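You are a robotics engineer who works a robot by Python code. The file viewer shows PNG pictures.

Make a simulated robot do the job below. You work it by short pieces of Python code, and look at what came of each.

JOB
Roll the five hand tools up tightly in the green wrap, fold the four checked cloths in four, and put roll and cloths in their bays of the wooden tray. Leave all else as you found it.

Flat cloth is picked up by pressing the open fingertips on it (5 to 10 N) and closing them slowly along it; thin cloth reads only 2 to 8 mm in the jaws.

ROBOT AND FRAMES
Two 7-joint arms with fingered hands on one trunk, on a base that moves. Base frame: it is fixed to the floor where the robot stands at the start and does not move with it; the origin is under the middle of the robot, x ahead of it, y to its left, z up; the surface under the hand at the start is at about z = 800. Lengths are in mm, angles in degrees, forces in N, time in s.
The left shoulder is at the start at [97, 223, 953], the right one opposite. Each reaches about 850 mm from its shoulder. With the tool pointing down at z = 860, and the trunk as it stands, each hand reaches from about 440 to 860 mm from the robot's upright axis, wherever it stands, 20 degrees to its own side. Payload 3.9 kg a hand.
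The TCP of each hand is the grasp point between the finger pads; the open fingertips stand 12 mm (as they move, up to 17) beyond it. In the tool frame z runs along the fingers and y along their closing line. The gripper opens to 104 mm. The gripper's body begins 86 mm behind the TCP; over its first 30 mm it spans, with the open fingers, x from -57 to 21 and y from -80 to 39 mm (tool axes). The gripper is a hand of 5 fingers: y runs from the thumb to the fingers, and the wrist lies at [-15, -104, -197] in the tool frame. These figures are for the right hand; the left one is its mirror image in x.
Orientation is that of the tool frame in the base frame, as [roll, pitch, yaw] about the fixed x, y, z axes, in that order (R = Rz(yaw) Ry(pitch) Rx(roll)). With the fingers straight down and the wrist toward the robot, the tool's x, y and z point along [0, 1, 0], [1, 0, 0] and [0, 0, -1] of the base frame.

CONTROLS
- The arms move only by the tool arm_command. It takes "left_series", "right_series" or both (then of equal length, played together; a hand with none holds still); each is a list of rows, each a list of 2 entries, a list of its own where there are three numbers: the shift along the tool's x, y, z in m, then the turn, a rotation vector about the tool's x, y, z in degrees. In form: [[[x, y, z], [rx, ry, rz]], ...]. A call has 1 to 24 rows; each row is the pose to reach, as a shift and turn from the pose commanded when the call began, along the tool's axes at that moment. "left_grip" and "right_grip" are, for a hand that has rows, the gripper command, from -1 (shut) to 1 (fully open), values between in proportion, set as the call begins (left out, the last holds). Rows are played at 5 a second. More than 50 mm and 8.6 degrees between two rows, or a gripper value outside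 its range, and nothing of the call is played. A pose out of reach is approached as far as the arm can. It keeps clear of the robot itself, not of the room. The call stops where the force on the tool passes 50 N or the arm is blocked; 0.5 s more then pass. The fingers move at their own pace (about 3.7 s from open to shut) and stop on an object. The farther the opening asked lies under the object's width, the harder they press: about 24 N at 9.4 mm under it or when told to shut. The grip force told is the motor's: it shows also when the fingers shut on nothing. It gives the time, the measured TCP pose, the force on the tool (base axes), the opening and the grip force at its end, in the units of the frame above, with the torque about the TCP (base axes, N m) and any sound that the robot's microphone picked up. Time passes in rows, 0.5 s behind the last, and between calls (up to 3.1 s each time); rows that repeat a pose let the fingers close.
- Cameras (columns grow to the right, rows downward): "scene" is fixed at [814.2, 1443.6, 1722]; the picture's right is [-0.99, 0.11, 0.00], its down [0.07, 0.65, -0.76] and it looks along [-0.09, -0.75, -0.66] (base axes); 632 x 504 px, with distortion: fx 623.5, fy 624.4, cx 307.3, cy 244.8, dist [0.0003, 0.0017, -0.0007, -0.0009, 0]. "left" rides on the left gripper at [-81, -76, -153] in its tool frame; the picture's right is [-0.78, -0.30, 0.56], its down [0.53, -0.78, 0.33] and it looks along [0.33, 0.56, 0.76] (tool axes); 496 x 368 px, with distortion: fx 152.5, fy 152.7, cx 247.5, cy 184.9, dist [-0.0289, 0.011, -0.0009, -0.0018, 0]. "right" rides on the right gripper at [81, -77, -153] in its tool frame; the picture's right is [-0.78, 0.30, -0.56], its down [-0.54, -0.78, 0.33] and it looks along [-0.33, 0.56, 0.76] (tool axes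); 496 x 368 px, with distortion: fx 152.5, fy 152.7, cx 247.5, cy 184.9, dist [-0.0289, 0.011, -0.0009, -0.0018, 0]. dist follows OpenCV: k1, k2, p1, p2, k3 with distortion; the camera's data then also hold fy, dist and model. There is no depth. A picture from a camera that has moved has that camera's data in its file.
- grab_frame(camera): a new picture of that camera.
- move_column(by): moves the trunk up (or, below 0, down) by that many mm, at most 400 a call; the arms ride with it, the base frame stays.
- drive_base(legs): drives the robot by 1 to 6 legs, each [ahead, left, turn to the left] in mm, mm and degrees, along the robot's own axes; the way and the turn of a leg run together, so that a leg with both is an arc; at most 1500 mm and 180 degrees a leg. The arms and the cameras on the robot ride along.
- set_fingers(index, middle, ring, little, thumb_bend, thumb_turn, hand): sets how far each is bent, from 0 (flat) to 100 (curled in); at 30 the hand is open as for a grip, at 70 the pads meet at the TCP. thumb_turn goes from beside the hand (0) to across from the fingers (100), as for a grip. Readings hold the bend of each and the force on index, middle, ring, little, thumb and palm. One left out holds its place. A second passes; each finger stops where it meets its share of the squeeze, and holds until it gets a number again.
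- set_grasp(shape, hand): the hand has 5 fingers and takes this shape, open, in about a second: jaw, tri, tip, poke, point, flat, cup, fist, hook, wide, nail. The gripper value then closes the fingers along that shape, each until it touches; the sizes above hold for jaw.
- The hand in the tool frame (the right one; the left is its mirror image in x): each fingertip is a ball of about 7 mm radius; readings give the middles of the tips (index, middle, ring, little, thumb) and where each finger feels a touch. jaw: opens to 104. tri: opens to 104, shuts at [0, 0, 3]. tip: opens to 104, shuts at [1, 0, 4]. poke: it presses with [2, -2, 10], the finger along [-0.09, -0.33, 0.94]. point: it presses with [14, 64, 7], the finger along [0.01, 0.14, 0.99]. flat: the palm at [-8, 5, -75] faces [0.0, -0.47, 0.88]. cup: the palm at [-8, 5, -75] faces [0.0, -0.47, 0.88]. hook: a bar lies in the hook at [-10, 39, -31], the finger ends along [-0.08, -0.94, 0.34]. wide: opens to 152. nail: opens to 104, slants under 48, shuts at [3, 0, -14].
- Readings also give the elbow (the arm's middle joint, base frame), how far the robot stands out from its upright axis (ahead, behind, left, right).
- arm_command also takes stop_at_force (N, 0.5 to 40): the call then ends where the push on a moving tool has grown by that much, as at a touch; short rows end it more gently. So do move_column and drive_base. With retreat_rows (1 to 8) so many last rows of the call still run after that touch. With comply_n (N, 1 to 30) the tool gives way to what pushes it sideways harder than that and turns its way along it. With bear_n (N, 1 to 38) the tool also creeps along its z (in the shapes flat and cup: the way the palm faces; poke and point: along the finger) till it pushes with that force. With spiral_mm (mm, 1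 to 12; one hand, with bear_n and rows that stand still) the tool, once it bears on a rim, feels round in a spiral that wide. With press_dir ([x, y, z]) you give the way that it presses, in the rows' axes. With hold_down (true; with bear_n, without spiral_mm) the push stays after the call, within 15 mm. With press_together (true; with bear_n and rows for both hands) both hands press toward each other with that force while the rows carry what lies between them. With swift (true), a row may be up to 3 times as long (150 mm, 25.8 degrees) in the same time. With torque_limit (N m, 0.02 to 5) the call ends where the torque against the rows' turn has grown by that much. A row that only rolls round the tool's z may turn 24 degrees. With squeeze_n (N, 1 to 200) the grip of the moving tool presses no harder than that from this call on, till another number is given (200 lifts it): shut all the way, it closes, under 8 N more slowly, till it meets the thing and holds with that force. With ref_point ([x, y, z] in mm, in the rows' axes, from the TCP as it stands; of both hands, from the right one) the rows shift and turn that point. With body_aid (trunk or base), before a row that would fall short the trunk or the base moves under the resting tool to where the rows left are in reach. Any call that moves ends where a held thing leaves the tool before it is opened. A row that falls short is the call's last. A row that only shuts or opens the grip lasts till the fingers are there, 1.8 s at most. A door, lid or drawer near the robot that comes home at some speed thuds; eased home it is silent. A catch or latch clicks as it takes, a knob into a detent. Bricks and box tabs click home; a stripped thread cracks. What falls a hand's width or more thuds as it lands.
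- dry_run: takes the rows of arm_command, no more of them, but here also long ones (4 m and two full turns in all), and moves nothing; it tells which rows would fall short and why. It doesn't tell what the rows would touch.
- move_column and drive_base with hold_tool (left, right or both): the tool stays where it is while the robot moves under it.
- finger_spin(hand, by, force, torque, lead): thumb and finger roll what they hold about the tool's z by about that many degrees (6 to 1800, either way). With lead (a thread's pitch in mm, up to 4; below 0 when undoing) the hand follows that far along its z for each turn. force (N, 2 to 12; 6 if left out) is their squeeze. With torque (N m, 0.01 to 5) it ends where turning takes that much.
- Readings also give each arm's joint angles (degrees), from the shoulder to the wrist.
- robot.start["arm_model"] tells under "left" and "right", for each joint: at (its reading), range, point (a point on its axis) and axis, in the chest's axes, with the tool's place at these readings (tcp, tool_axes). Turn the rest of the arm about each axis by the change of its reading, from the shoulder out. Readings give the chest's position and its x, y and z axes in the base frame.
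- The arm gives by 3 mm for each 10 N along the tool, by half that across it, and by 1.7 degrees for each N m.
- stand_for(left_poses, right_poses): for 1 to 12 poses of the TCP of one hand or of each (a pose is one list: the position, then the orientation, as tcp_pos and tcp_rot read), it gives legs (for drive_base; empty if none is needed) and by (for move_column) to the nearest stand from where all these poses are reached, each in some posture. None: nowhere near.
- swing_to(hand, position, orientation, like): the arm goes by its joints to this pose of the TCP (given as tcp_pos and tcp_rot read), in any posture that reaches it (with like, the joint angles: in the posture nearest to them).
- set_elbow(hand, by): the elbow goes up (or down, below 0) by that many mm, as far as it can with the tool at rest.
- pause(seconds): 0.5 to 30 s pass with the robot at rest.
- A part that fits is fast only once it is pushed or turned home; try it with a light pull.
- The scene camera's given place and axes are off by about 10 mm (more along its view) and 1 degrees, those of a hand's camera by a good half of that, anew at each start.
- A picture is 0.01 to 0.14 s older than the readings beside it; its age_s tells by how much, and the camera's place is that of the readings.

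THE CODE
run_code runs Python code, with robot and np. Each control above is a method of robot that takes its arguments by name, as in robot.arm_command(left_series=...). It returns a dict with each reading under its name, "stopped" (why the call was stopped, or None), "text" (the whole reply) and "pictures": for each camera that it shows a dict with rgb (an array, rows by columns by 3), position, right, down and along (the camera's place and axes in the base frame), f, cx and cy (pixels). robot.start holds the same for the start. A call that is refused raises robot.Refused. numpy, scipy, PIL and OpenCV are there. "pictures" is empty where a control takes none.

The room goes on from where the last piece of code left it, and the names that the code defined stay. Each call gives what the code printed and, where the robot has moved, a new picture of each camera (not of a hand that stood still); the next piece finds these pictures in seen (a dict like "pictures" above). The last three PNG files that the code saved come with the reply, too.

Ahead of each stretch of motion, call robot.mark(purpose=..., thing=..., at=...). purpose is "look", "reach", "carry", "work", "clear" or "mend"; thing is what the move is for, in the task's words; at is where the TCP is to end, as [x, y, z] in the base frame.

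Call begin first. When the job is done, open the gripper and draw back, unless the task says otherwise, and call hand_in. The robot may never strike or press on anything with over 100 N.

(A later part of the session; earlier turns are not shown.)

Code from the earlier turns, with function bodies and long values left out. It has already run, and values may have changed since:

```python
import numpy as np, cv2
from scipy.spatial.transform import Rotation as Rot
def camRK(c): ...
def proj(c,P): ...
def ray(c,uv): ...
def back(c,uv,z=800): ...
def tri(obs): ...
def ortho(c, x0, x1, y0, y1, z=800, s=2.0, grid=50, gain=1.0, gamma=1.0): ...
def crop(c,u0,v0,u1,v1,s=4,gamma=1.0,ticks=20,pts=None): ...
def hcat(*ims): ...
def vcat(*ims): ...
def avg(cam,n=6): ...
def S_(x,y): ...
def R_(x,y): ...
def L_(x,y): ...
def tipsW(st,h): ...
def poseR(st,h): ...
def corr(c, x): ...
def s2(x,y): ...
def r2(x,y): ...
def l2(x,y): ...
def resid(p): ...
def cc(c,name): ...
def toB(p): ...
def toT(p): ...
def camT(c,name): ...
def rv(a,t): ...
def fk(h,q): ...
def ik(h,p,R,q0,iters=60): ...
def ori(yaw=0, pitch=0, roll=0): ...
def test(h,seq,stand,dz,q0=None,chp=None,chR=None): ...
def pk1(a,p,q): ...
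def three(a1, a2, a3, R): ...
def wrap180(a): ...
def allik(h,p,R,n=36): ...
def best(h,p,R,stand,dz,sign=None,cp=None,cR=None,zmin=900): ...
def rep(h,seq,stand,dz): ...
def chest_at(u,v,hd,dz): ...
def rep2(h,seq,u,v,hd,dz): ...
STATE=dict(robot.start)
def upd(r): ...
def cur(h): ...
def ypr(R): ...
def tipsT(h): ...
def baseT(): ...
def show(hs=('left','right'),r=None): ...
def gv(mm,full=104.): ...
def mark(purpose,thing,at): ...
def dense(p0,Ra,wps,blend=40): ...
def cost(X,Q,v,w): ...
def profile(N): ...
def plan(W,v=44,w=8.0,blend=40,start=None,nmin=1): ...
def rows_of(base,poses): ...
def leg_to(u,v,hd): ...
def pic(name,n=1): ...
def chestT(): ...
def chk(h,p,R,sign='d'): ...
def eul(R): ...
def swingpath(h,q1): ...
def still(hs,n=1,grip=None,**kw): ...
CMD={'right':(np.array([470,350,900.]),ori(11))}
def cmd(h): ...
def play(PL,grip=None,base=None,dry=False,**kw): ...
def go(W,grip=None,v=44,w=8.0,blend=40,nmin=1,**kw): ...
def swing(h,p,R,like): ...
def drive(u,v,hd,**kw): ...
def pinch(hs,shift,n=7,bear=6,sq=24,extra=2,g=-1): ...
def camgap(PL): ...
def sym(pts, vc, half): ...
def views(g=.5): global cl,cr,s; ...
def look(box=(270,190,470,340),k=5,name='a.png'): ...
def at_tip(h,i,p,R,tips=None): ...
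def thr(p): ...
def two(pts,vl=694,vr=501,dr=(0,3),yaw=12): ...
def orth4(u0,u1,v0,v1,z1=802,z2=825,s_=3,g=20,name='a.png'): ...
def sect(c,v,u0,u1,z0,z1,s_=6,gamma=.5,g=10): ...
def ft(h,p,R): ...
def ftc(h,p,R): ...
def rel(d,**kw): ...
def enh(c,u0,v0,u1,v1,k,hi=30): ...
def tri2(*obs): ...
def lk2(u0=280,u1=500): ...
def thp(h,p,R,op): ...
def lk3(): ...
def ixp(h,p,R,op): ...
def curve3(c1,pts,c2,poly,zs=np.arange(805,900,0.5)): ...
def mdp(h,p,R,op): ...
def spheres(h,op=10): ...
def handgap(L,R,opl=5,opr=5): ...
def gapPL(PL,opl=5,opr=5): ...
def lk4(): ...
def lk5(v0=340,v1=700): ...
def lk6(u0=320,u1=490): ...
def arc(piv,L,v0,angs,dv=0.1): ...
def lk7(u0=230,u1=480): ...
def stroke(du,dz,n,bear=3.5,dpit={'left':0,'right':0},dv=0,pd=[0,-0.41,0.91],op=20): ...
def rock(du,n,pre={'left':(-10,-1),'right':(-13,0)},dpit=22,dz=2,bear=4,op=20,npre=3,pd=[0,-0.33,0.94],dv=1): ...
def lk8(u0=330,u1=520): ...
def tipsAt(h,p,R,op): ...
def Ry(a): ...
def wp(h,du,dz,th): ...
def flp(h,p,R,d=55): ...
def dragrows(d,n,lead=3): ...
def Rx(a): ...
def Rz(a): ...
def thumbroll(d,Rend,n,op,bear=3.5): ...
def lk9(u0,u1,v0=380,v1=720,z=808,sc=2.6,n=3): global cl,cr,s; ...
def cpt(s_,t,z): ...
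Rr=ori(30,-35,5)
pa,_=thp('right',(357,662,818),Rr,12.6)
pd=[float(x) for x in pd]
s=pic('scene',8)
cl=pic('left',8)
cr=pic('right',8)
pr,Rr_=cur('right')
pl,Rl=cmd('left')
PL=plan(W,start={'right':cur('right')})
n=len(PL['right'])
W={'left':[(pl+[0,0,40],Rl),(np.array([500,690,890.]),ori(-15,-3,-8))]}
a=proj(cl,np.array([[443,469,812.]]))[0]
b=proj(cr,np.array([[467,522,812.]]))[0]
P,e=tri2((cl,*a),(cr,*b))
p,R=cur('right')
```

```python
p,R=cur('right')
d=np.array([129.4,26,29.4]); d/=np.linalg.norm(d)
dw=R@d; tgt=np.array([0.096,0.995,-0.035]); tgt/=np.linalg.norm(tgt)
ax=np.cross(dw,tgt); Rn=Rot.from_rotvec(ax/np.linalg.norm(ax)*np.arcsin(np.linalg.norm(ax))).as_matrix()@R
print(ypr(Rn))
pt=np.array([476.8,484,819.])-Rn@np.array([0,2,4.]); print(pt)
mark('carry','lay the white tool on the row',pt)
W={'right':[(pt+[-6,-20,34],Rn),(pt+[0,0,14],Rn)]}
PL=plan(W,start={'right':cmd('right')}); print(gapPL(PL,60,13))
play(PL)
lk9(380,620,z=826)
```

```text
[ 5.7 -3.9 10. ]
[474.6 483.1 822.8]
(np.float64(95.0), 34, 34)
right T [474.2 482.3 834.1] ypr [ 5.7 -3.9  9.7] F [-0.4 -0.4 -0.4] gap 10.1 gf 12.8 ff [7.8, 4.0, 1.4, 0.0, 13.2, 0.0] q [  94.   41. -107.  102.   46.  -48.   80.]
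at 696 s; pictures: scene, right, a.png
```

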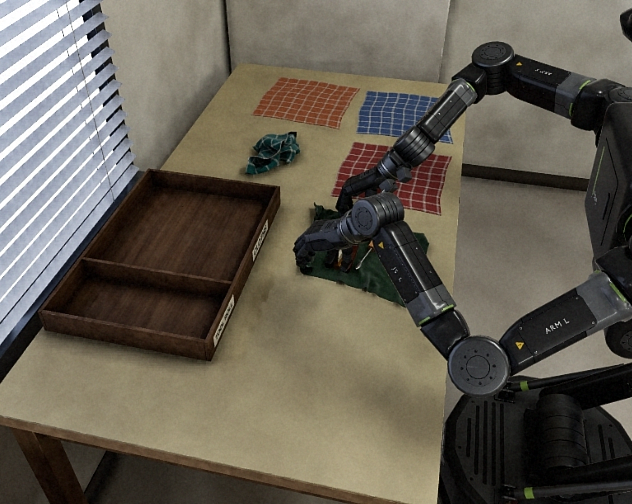

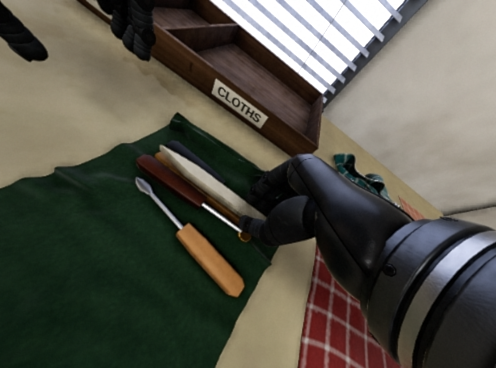

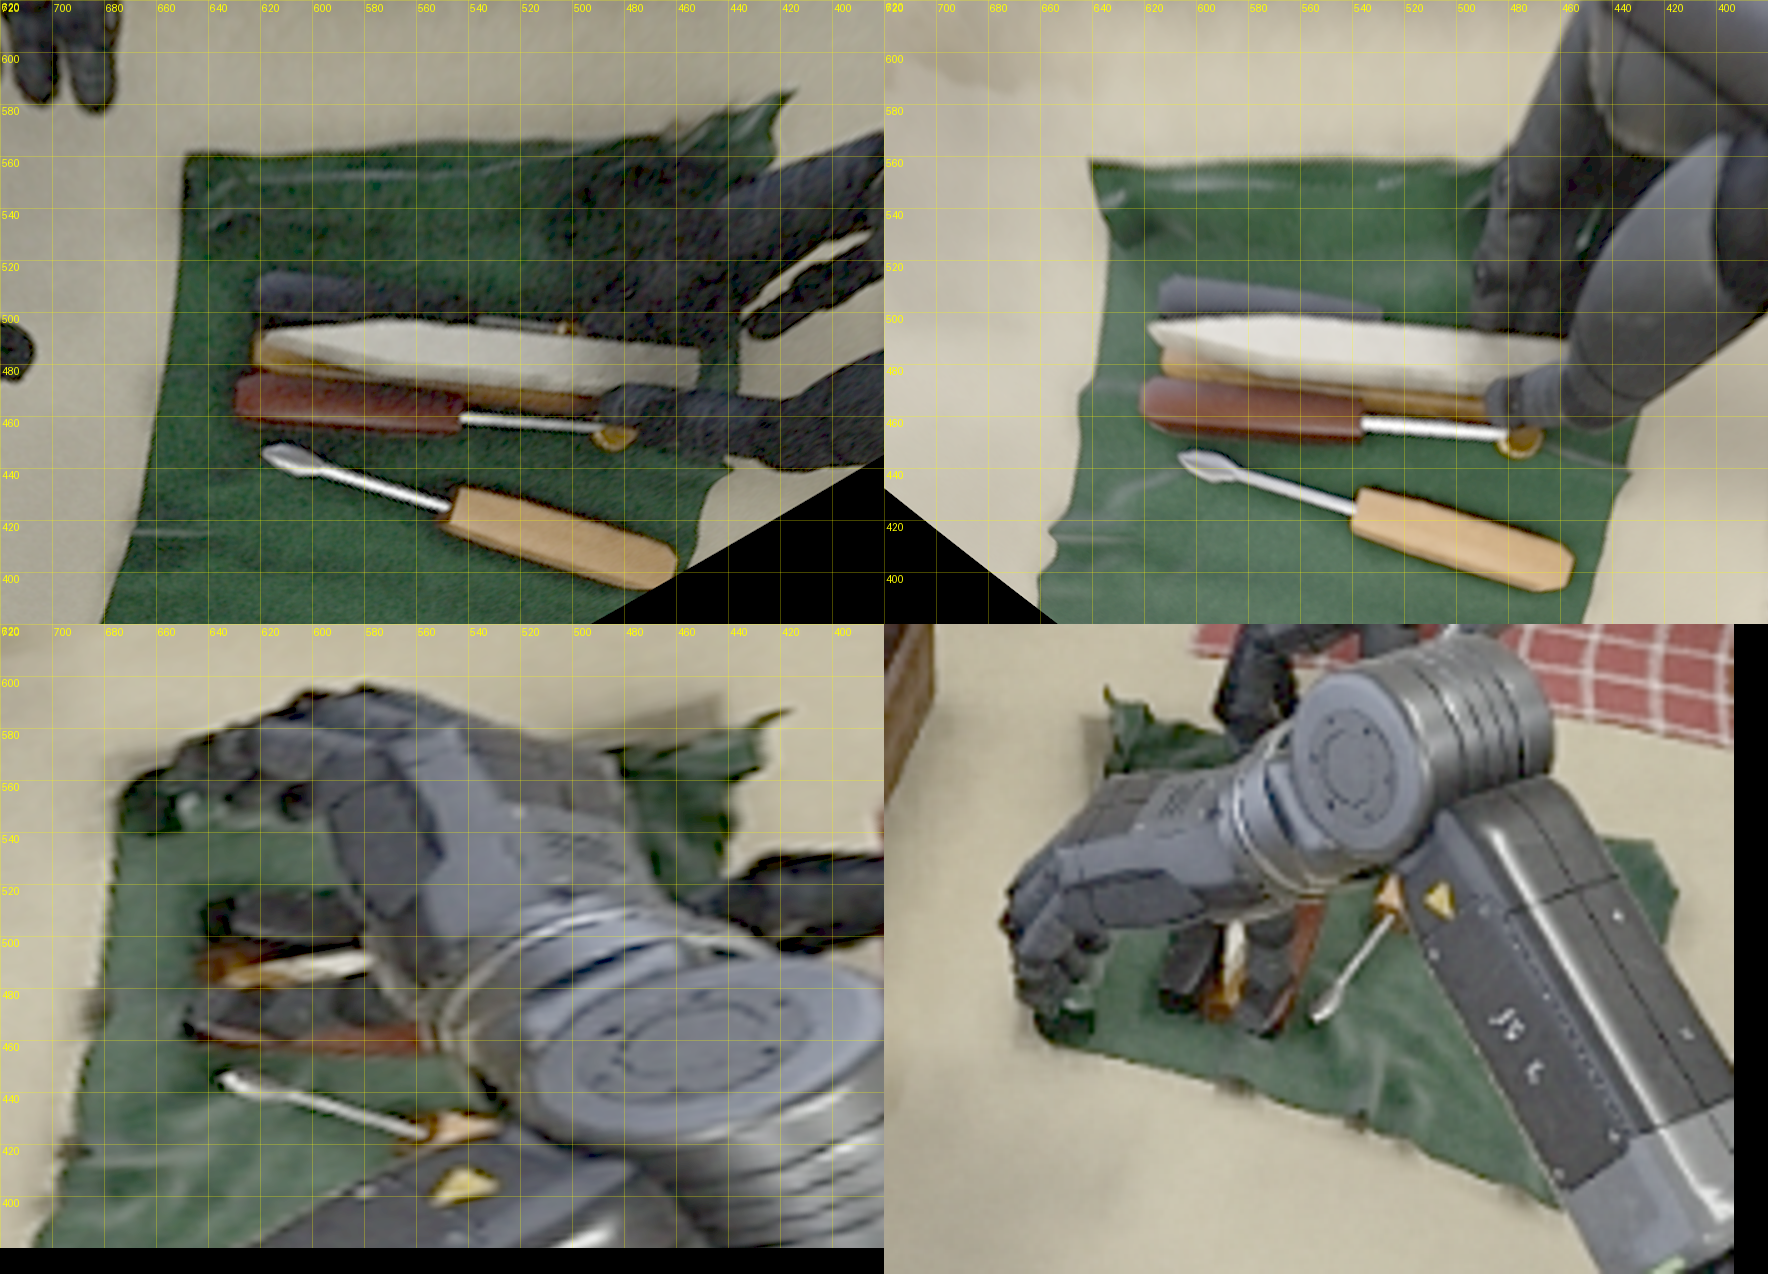

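```python
go({'right':[(pt+[-1,1,0],Rn)]},v=4,stop_at_force=2.0)
print(tipsT('right'))
mark('clear','let go of the white tool',pt+[0,0,30])
still(['right'],3,{'right':gv(21)}); CMD.pop('right',None)
p,R=cur('right')
Rt=ori(-17,-1,0)
go({'right':[(p+[0,0,26],R),(np.array([425,505,858.]),ori(-15,-1,0))]},v=30,blend=15)
lk9(380,620,z=815)
```

```text
STOPPED: stopped in row 5 (right hand): the force on the tool changed by as much as was asked; the commanded pose now lies on the row's line, as far along as the tool got
right T [473.5 483.4 824.8] ypr [ 5.7 -3.9  9.8] F [-0.6 -0.8  1. ] gap 10.1 gf 12.6 ff [8.0, 3.9, 1.2, 0.0, 13.4, 0.0] q [  93.   40. -107.  102.   45.  -48.   80.]
[[490.4 491.5 821.7]
 [489.4 474.  818.3]
 [488.  457.8 821.5]
 [487.9 439.1 830. ]
 [461.8 484.7 821.5]]
right T [473.5 483.2 824.5] ypr [ 5.7 -3.9  9.7] F [-0.2 -0.5 -0.1] gap 19.2 gf 0.3 ff [0.1, 0.2, 0.1, 0.0, 0.1, 0.0] q [  93.   40. -107.  102.   45.  -48.   80.]
right T [424.3 505.4 858.9] ypr [-15.   -0.8   0.1] F [-0.1 -0.3  0.3] gap 21.3 gf 0.1 ff [0.0, 0.0, 0.0, 0.0, 0.0, 0.1] q [  98.   29. -105.  109.   50.  -82.  102.]
at 701 s; pictures: scene, right, a.png
```

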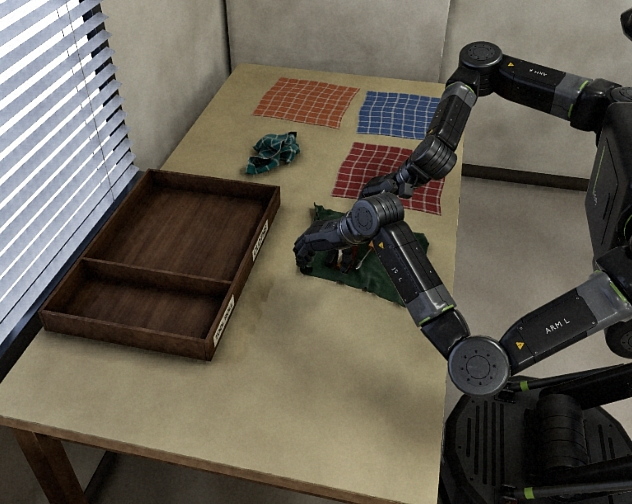

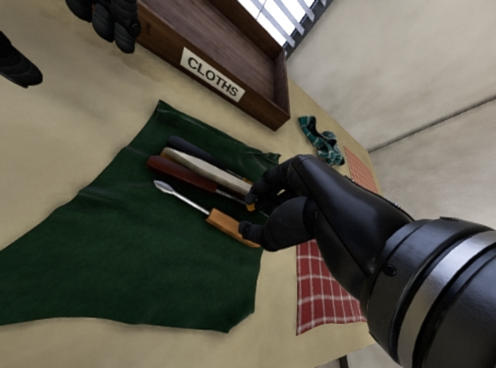

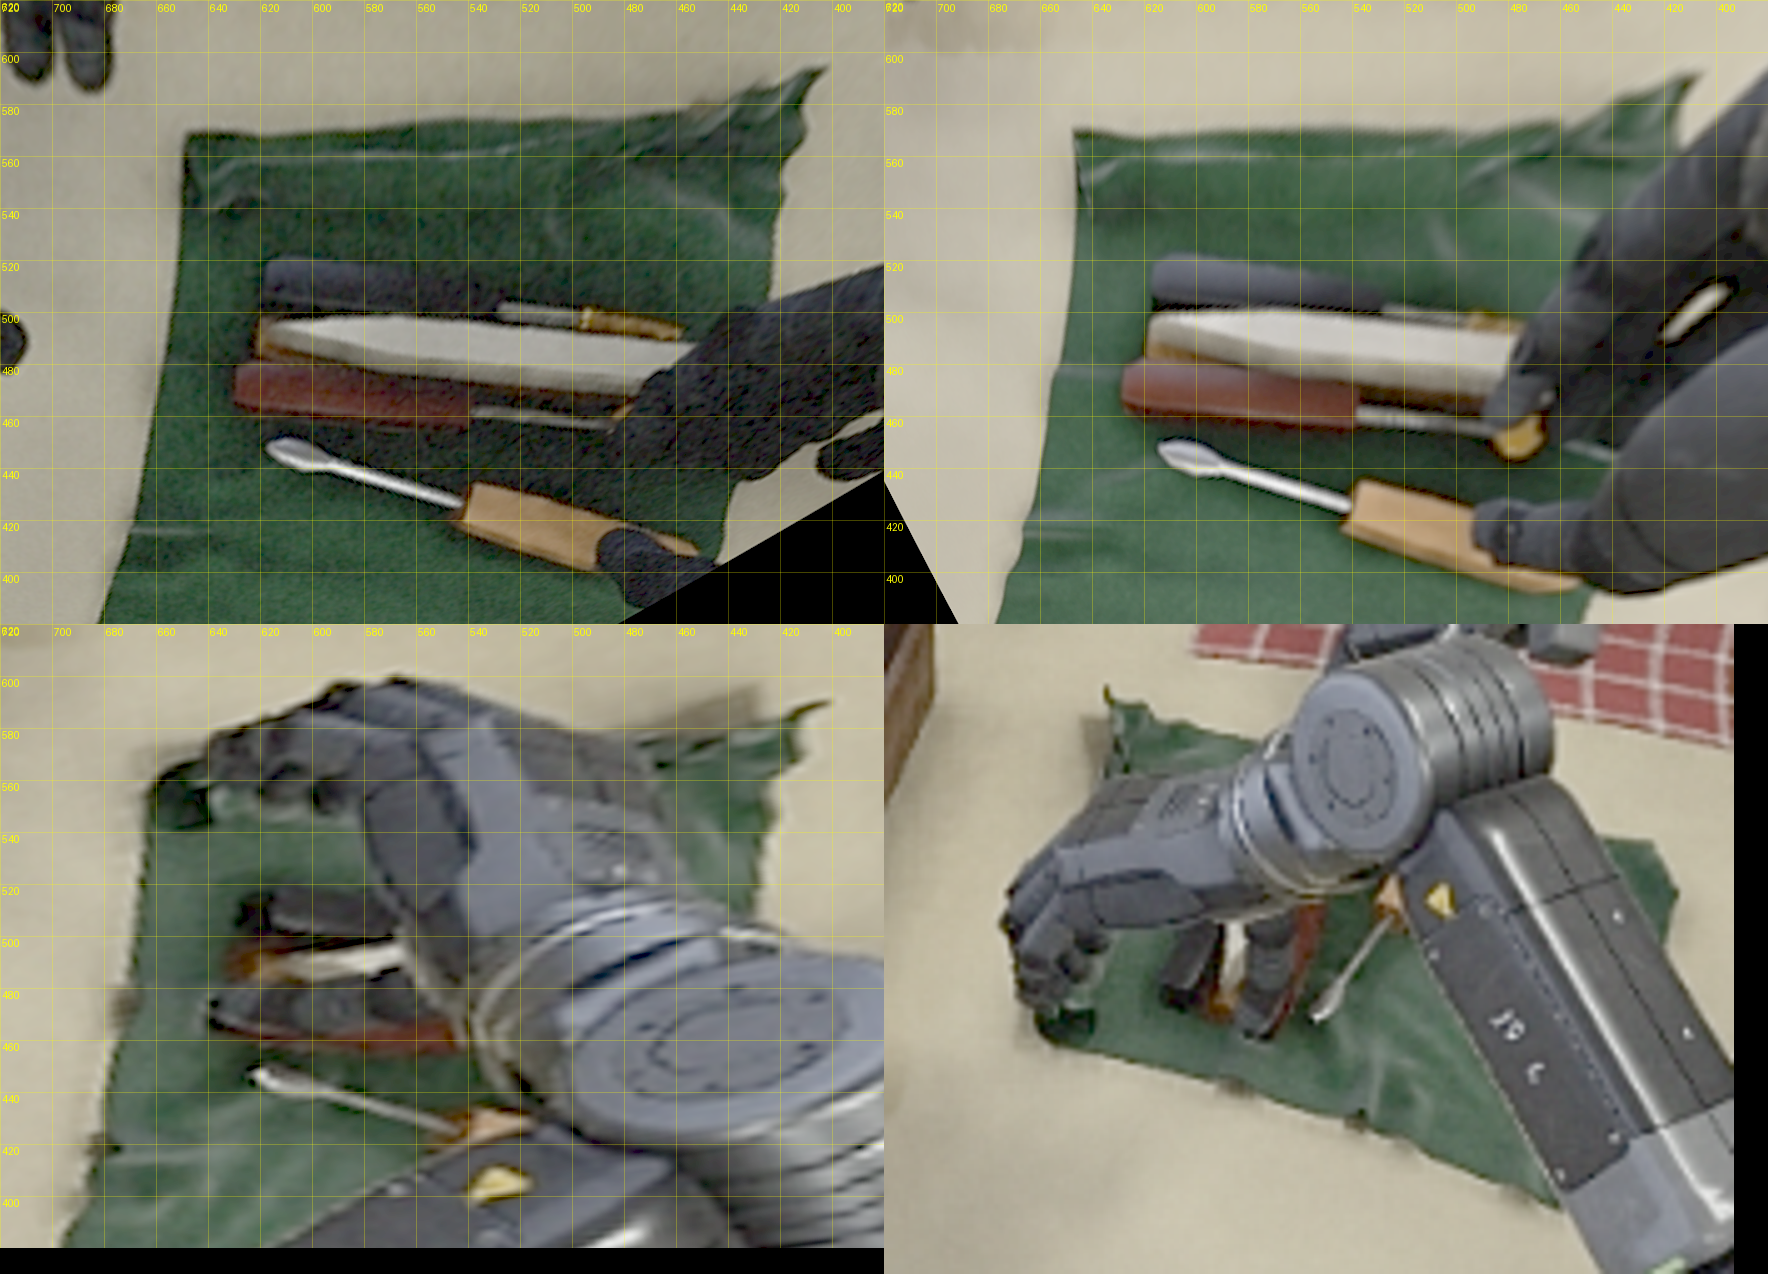

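```python
Rt=ori(-15.9,-1,0)
pg=np.array([418,513,815.])
mark('reach','grip the tan tool',pg)
go({'right':[(pg+[0,0,13],Rt)]},grip={'right':gv(32)},nmin=4)
go({'right':[(pg,Rt)]},v=8,stop_at_force=4)
still(['right'],4,{'right':-1},squeeze_n=12); CMD.pop('right',None)
print(tipsT('right'))
lk9(380,620,z=811)
```

```text
right T [417.8 513.2 828.8] ypr [-15.5  -0.7   0.1] F [-0.2 -0.8  0.2] gap 31.1 gf 0.1 ff [0.0, 0.0, 0.0, 0.1, 0.0, 0.1] q [  94.   28. -106.  108.   46.  -82.  105.]
right T [417.3 512.9 815.3] ypr [-16.   -0.7   0. ] F [-0.2 -0.7  0.2] gap 31.1 gf 0.0 ff [0.0, 0.1, 0.0, 0.0, 0.0, 0.0] q [  93.   27. -108.  107.   45.  -81.  107.]
right T [417.2 512.8 815.5] ypr [-16.   -0.7   0.1] F [-0.5 -0.5  0.4] gap 13.3 gf 11.7 ff [6.1, 2.6, 1.9, 0.0, 10.7, 0.1] q [  93.   27. -108.  107.   45.  -81.  107.]
[[433.9 514.5 811.7]
 [428.  498.7 812.5]
 [422.  483.9 815.3]
 [416.3 468.8 828.3]
 [405.1 517.9 811.8]]
at 705 s; pictures: scene, right, a.png
```

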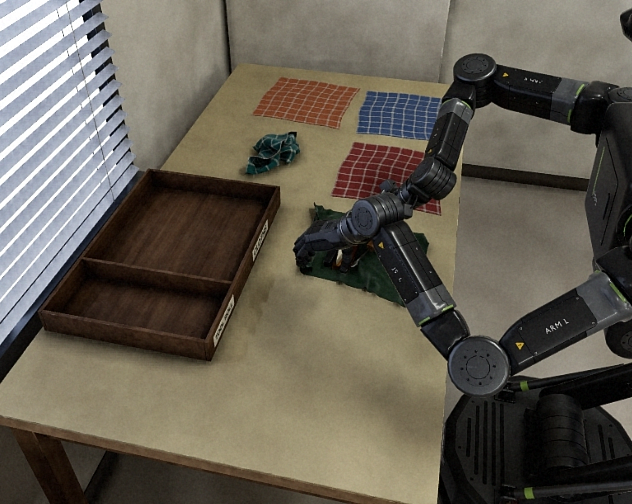

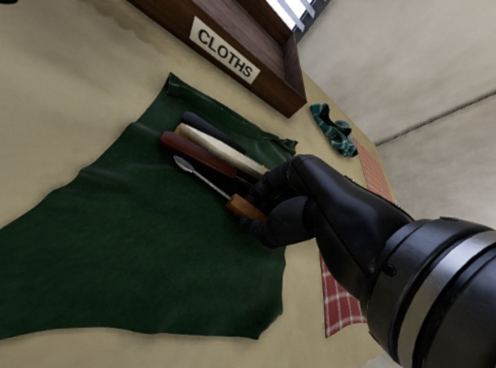

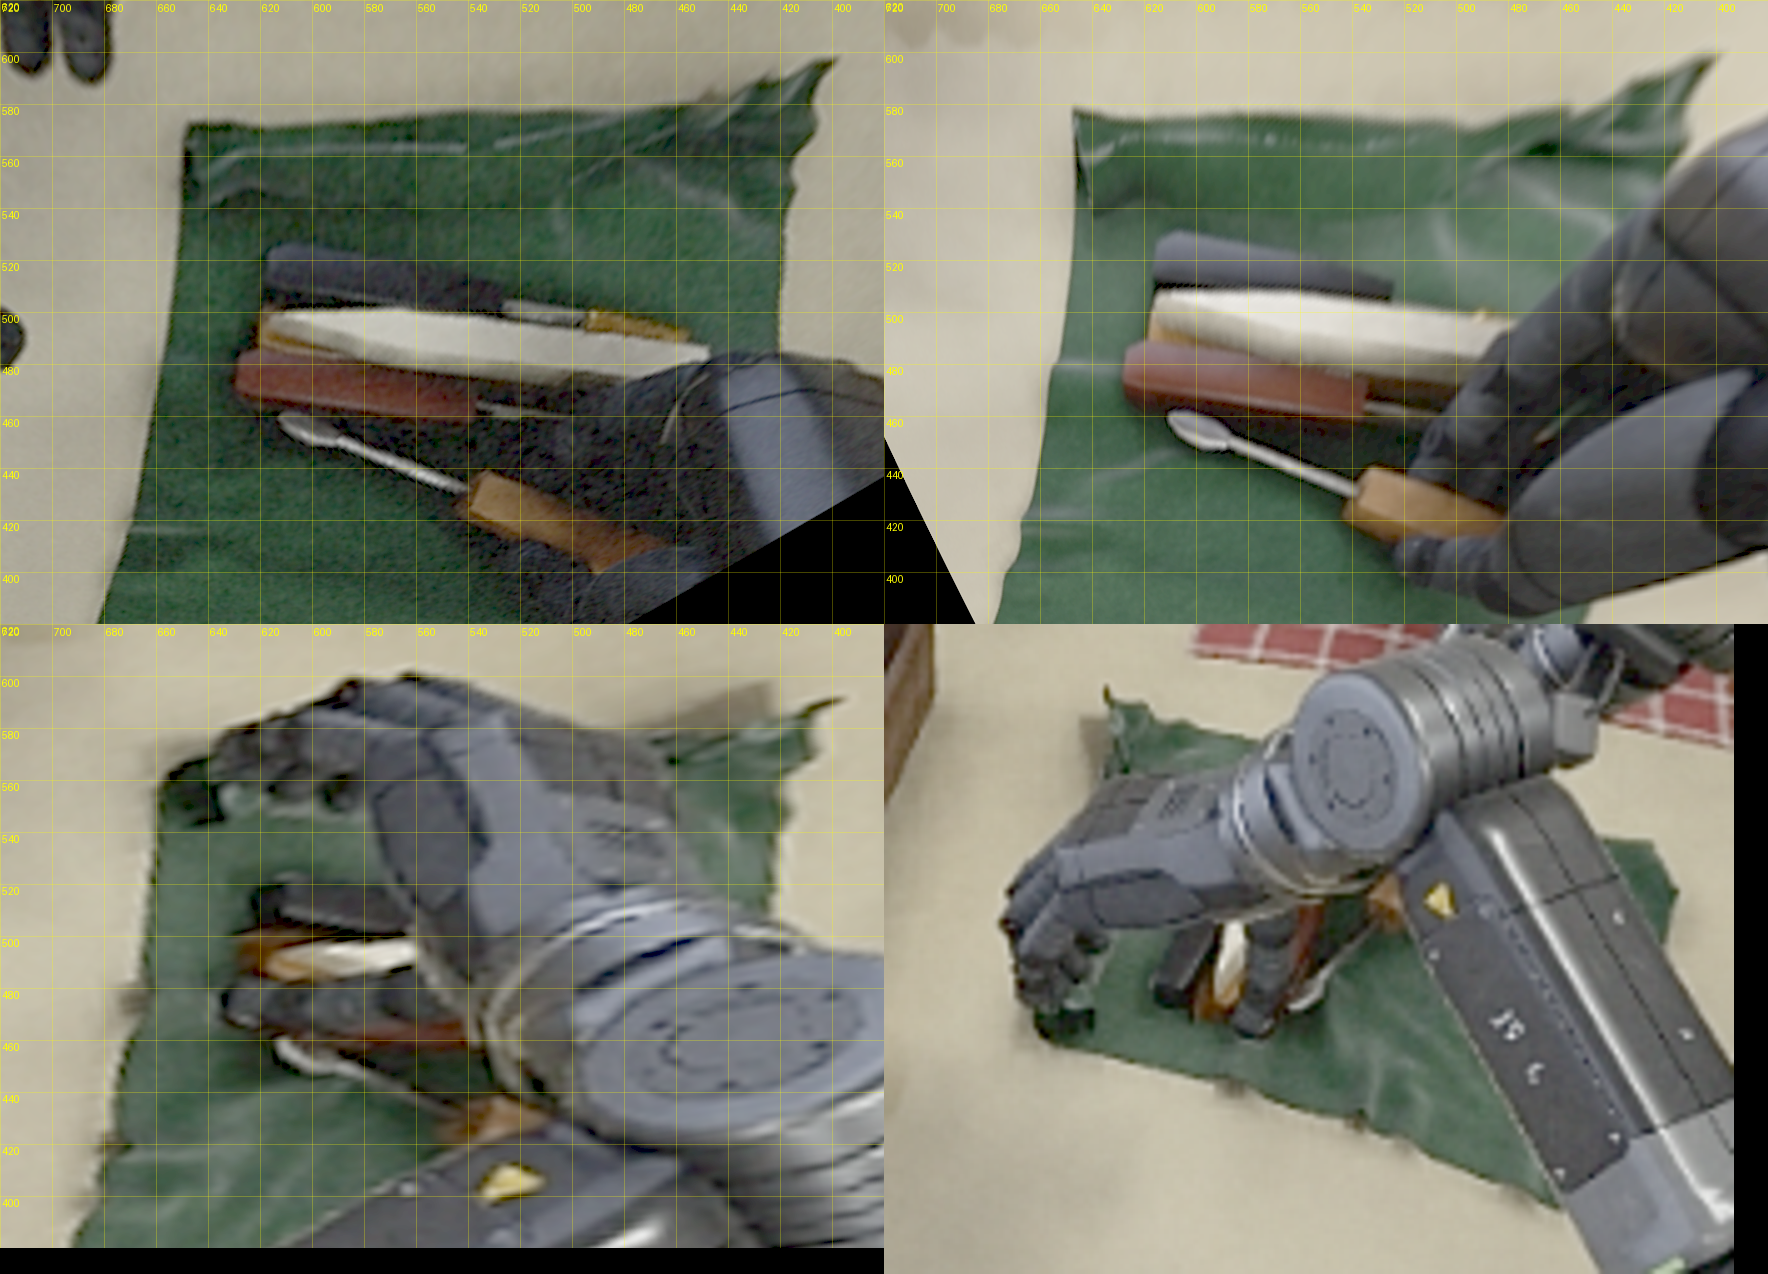

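```python
p,R=cur('right')
Rn=Rz(16.5)@R
pt=np.array([479,513,834.])
mark('carry','lay the tan tool on top of the pile',pt)
W={'right':[(p+[-5,0,18],R),(p+[6,0,42],Rz(8)@R),(pt+[-4,0,24],Rn),(pt+[0,0,9],Rn)]}
PL=plan(W,v=26,blend=15,start={'right':cur('right')}); print(gapPL(PL,60,13))
play(PL)
lk9(420,600,z=838,v0=400,v1=680,sc=3.2)
```

```text
(np.float64(26.1), 34, 34)
right T [479.5 513.9 843.2] ypr [ 0.7 -0.6  0. ] F [-0.4 -0.6 -0.1] gap 12.6 gf 11.8 ff [6.3, 2.5, 1.8, 0.0, 10.6, 0.0] q [  96.   29. -106.   97.   51.  -64.   82.]
at 707 s; pictures: scene, right, a.png
```

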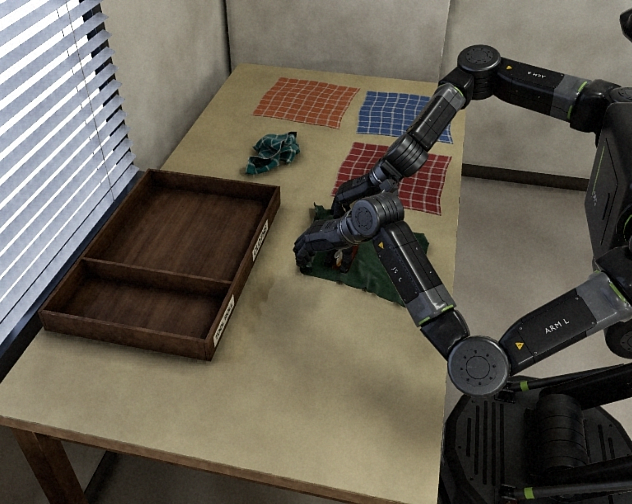

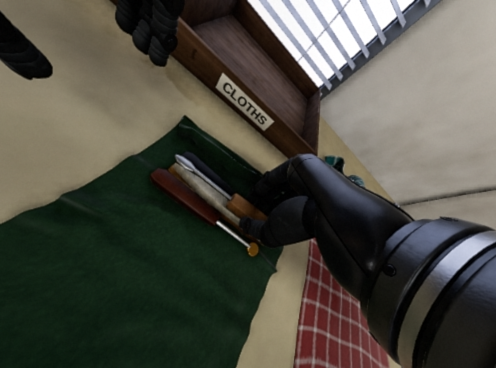

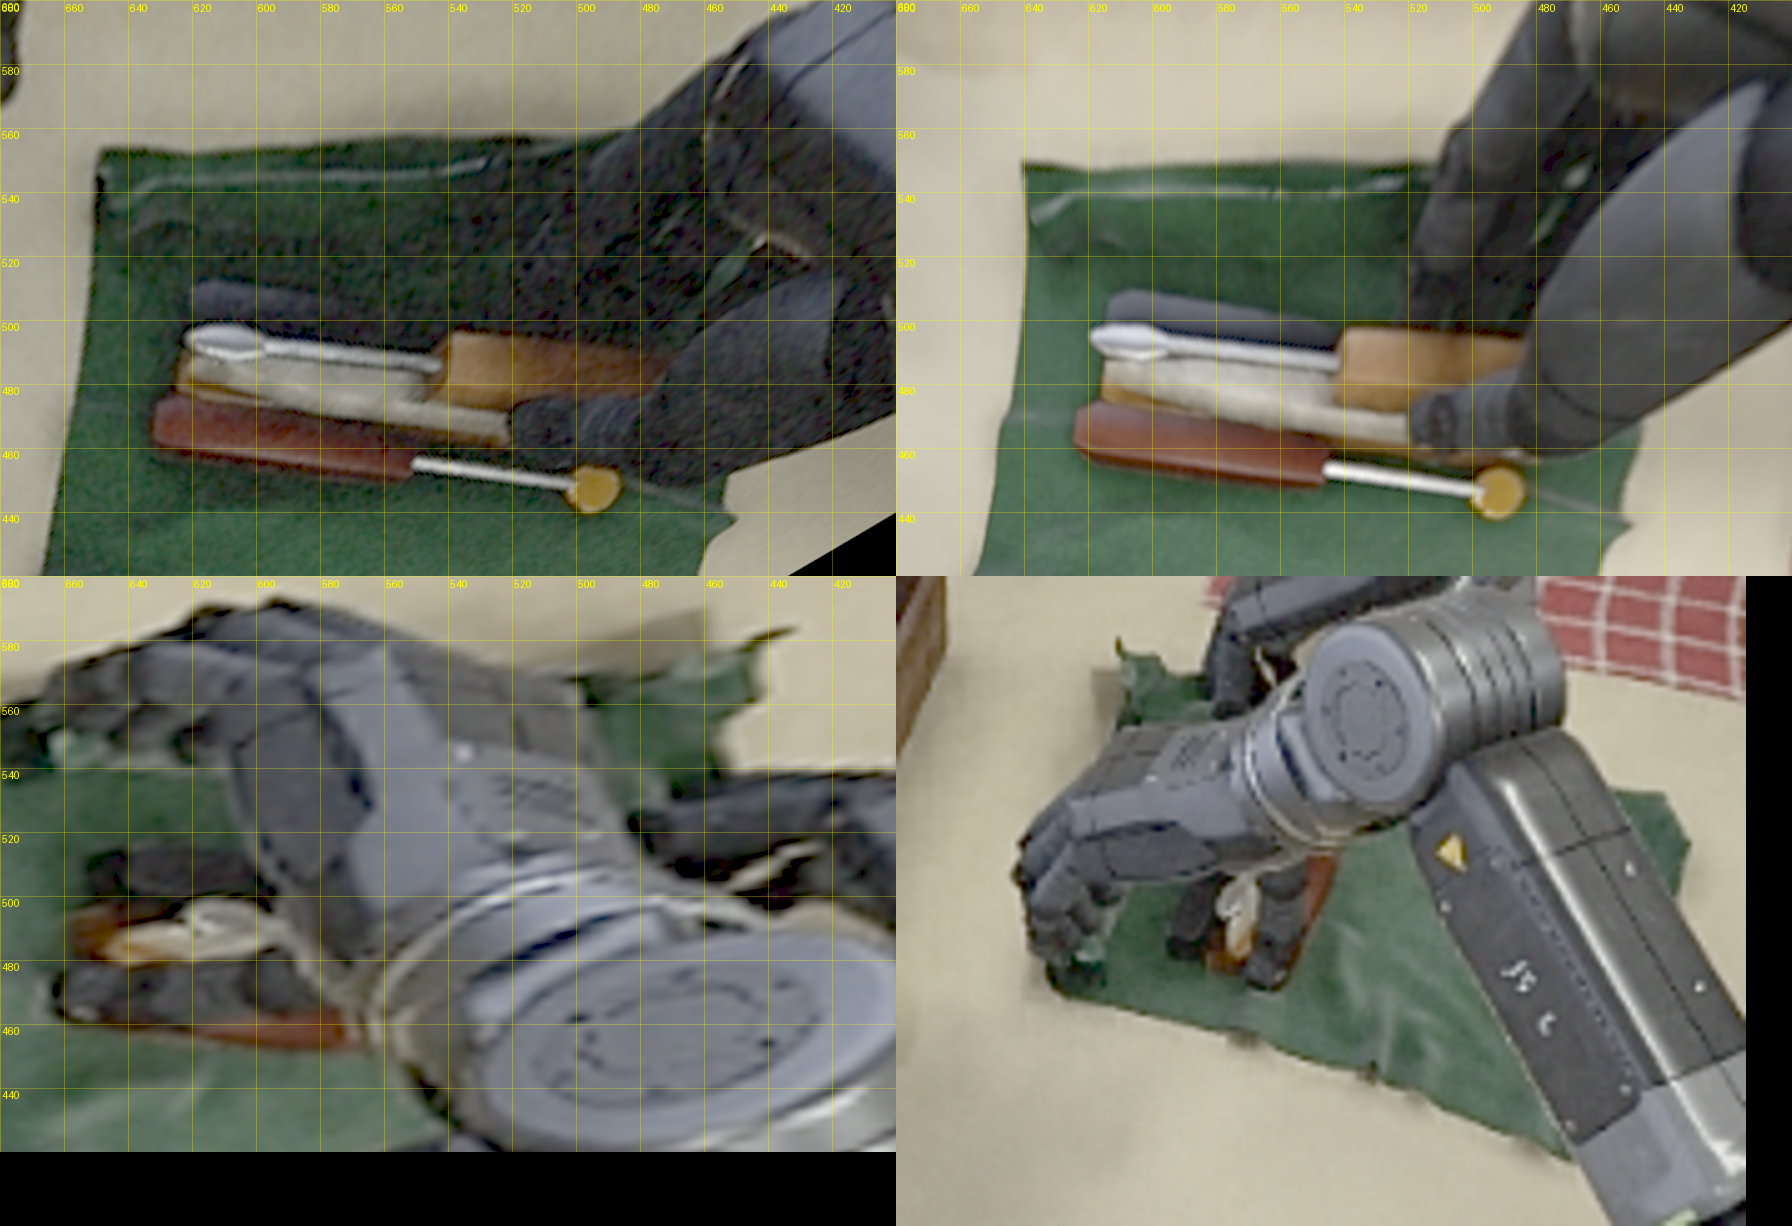

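```python
go({'right':[(pt+[-1,0,-4],Rn)]},v=4,stop_at_force=1.8)
print(tipsT('right'))
mark('clear','let go of the tan tool',[520,440,880])
still(['right'],3,{'right':gv(24)}); CMD.pop('right',None)
p,R=cur('right')
go({'right':[(p+[0,0,30],R),(np.array([520,420,880.]),ori(5,-1,5))]},v=36,blend=15)
lk9(420,620,z=820,v0=370,v1=680,sc=2.9)
```

```text
STOPPED: stopped in row 4 (right hand): the force on the tool changed by as much as was asked; the commanded pose now lies on the row's line, as far along as the tool got
right T [479.6 513.7 839.6] ypr [ 0.7 -0.6  0. ] F [-0.8 -0.9  0.2] gap 12.6 gf 12.4 ff [6.5, 2.5, 1.9, 0.1, 11.0, 0.1] q [  96.   29. -106.   97.   50.  -64.   82.]
[[495.2 518.8 835.9]
 [494.  503.2 836.5]
 [491.5 487.  839.5]
 [491.4 471.2 852.4]
 [466.6 515.  836. ]]
right T [479.4 513.6 839.5] ypr [ 0.7 -0.6 -0.1] F [-0.2 -0.6  0.2] gap 24.1 gf 0.1 ff [0.0, 0.1, 0.0, 0.0, 0.1, 0.0] q [  96.   29. -106.   97.   50.  -64.   82.]
right T [519.5 420.6 879.4] ypr [ 5.  -1.2  4.9] F [-0.5 -0.4  0.2] gap 24.1 gf 0.1 ff [0.1, 0.0, 0.0, 0.0, 0.1, 0.1] q [  99.   43. -103.   92.   63.  -51.   59.]
at 712 s; pictures: scene, right, a.png
```

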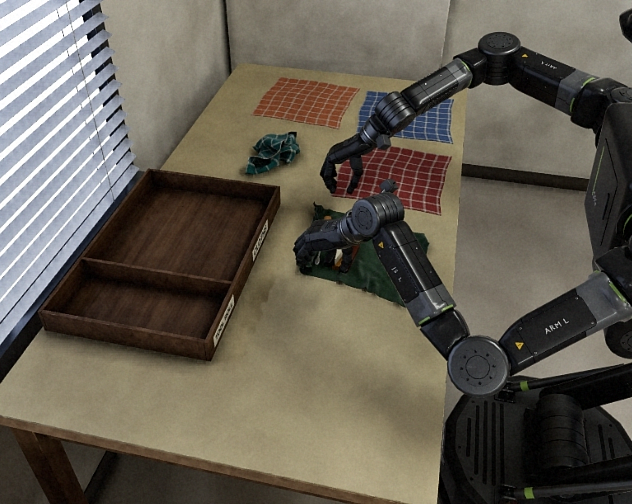

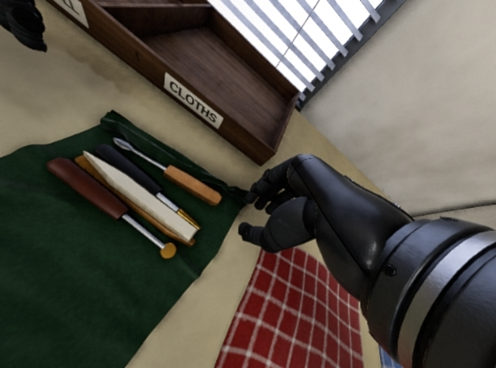

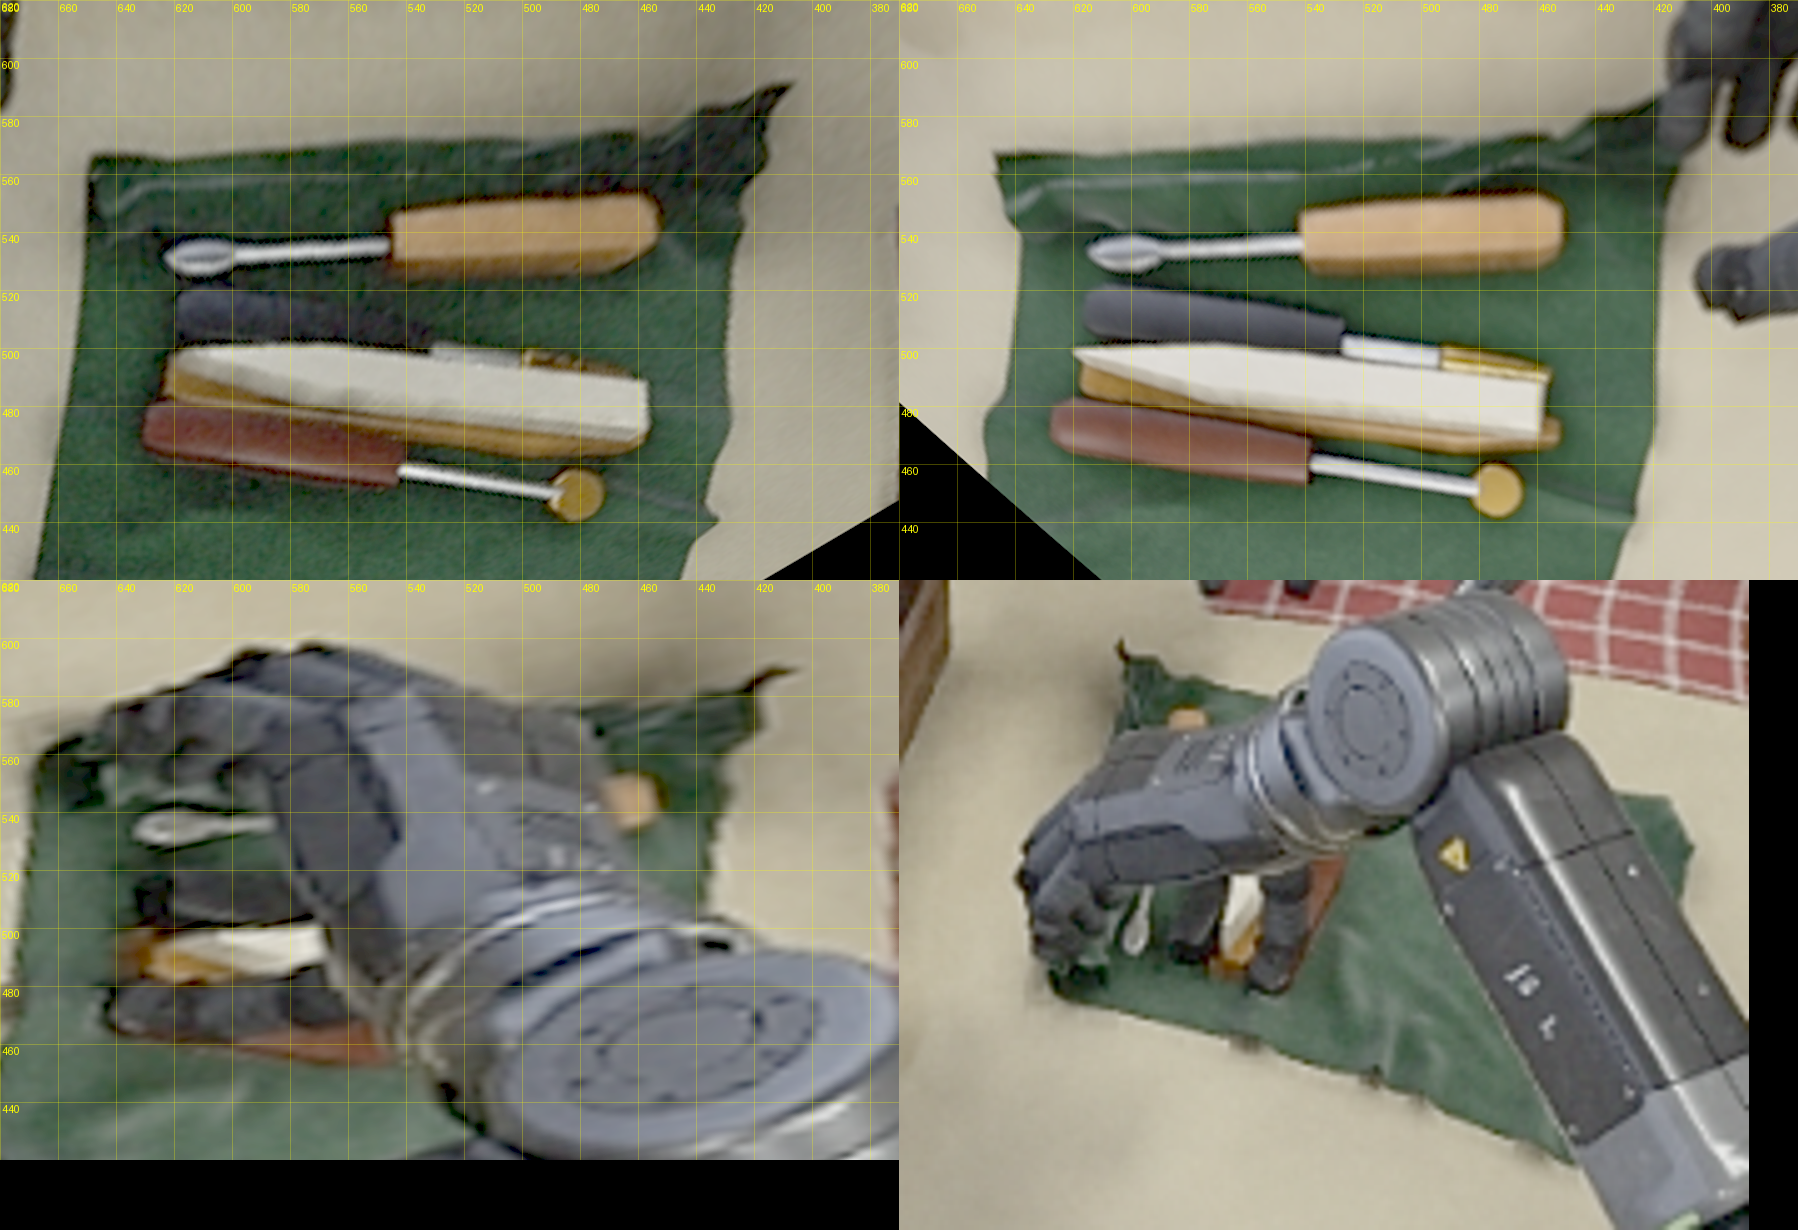

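```python
for yaw in (-30,-45,-60,-75,-90):
    for pit in (-35,-45):
        print('L',yaw,pit,chk('left',np.array([556,640,820.]),ori(yaw,pit,0)),chk('left',np.array([445,655,820.]),ori(yaw,pit,0)))
for yaw in (0,20,45,70,90):
    for pit in (-20,-45):
        print('R',yaw,pit,chk('right',np.array([575,420,825.]),ori(yaw,pit,0)),chk('right',np.array([420,440,820.]),ori(yaw,pit,0)))
s=pic('scene',8); cl=pic('left',8); cr=pic('right',8)
vcat(hcat(crop(cl,250,150,330,230,s=10,gamma=.4,ticks=10),crop(cl,320,80,400,160,s=10,gamma=.4,ticks=10)),hcat(crop(cr,85,95,155,165,s=9,gamma=.45,ticks=10),crop(cr,205,160,275,230,s=9,gamma=.45,ticks=10),crop(s,305,195,345,245,s=12,gamma=.45,ticks=10))).save('b.png')
```

```text
L -30 -35 (55, array([ 66.,  32., -82.,  85.,  -2., -24.,  74.]), array([200., 980., 982.])) (32, array([ 29.,  32., -43., 111.,  10., -37.,  32.]), array([ 76., 983., 864.]))
L -30 -45 (56, array([ 66.,  33., -90.,  84., -41., -26., 113.]), array([198., 983., 982.])) (34, array([ 21.,  29., -38., 109.,  -1., -23.,  34.]), array([ 41., 971., 842.]))
L -45 -35 (56, array([ 71.,  33., -88.,  77.,  66.,  -3.,   7.]), array([ 208.,  984., 1006.])) (39, array([ 28.,  31., -35., 105.,  51., -33., -11.]), array([ 75., 982., 862.]))
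L -45 -45 (49, array([ 46.,  26., -49.,  75., 103., -14., -58.]), array([154., 953., 900.])) (41, array([ 21.,  29., -30., 102.,  66., -23., -33.]), array([ 46., 969., 843.]))
L -60 -35 (46, array([ 55.,  23., -48.,  63., 107., -39., -65.]), array([190., 937., 931.])) (49, array([ 32.,  29., -30.,  95.,  82., -44., -46.]), array([ 94., 970., 866.]))
L -60 -45 (41, array([ 50.,  22., -43.,  60., 123., -39., -83.]), array([177., 931., 911.])) (52, array([ 30.,  32., -34.,  92., 105., -33., -66.]), array([ 83., 986., 869.]))
L -75 -35 (38, array([ 64.,  17., -52.,  41., 123., -59., -86.]), array([227., 902., 966.])) (53, array([ 42.,  30., -37.,  82., 105., -54., -66.]), array([133., 975., 896.]))
L -75 -45 (31, array([ 58.,  10., -27.,  34., 111., -69., -94.]), array([218., 870., 938.])) (48, array([ 37.,  28., -32.,  78., 115., -55., -79.]), array([118., 964., 877.]))
L -90 -35 None (45, array([ 53.,  28., -46.,  66., 119., -68., -81.]), array([176., 960., 928.]))
L -90 -45 None (38, array([ 49.,  25., -41.,  60., 125., -72., -90.]), array([169., 947., 911.]))
R 0 -20 (56, array([ 72.,  38., -81.,  87.,  19., -53.,  71.]), array([ 199.,  190., 1014.])) (22, array([  94.,   44., -120.,  121.,   11.,  -70.,  108.]), array([ 196.,  159., 1103.]))
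R 0 -45 (53, array([ 66.,  39., -89.,  90., -26., -54., 105.]), array([180., 182., 986.])) (24, array([  79.,   43., -121.,  120.,  -28.,  -85.,  117.]), array([ 186.,  163., 1036.]))
R 20 -20 (60, array([ 68.,  41., -74.,  83.,  40., -34.,  37.]), array([ 181.,  172., 1005.])) (24, array([  91.,   54., -115.,  119.,    7.,  -44.,   90.]), array([ 153.,  119., 1094.]))
R 20 -45 (58, array([ 59.,  45., -77.,  86., -40., -22., 110.]), array([149., 156., 976.])) (26, array([  72.,   57., -111.,  118.,  -45.,  -52.,  119.]), array([ 123.,  109., 1035.]))
R 45 -20 (61, array([ 66.,  39., -64.,  68.,  97., -36., -36.]), array([186., 184., 995.])) (35, array([ 80.,  60., -99., 109.,  55., -16.,  23.]), array([ 121.,  100., 1067.]))
R 45 -45 (51, array([ 42.,  30., -27.,  66., 112., -37., -75.]), array([134., 220., 895.])) (39, array([ 18.,  49., -31., 105., 110., -15., -63.]), array([ 14., 134., 903.]))
R 70 -20 (33, array([ 75.,  27., -67.,  35., 125., -64., -81.]), array([ 233.,  244., 1020.])) (51, array([ 50.,  50., -51.,  93., 105., -50., -53.]), array([113., 132., 968.]))
R 70 -45 None (51, array([ 25.,  33., -14.,  84., 113., -63., -77.]), array([ 61., 201., 862.]))
R 90 -20 None (43, array([ 55.,  42., -50.,  77., 114., -72., -74.]), array([152., 167., 964.]))
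R 90 -45 None (33, array([ 44.,  34., -33.,  63., 128., -82., -91.]), array([135., 198., 912.]))
at 712 s; pictures: b.png
```

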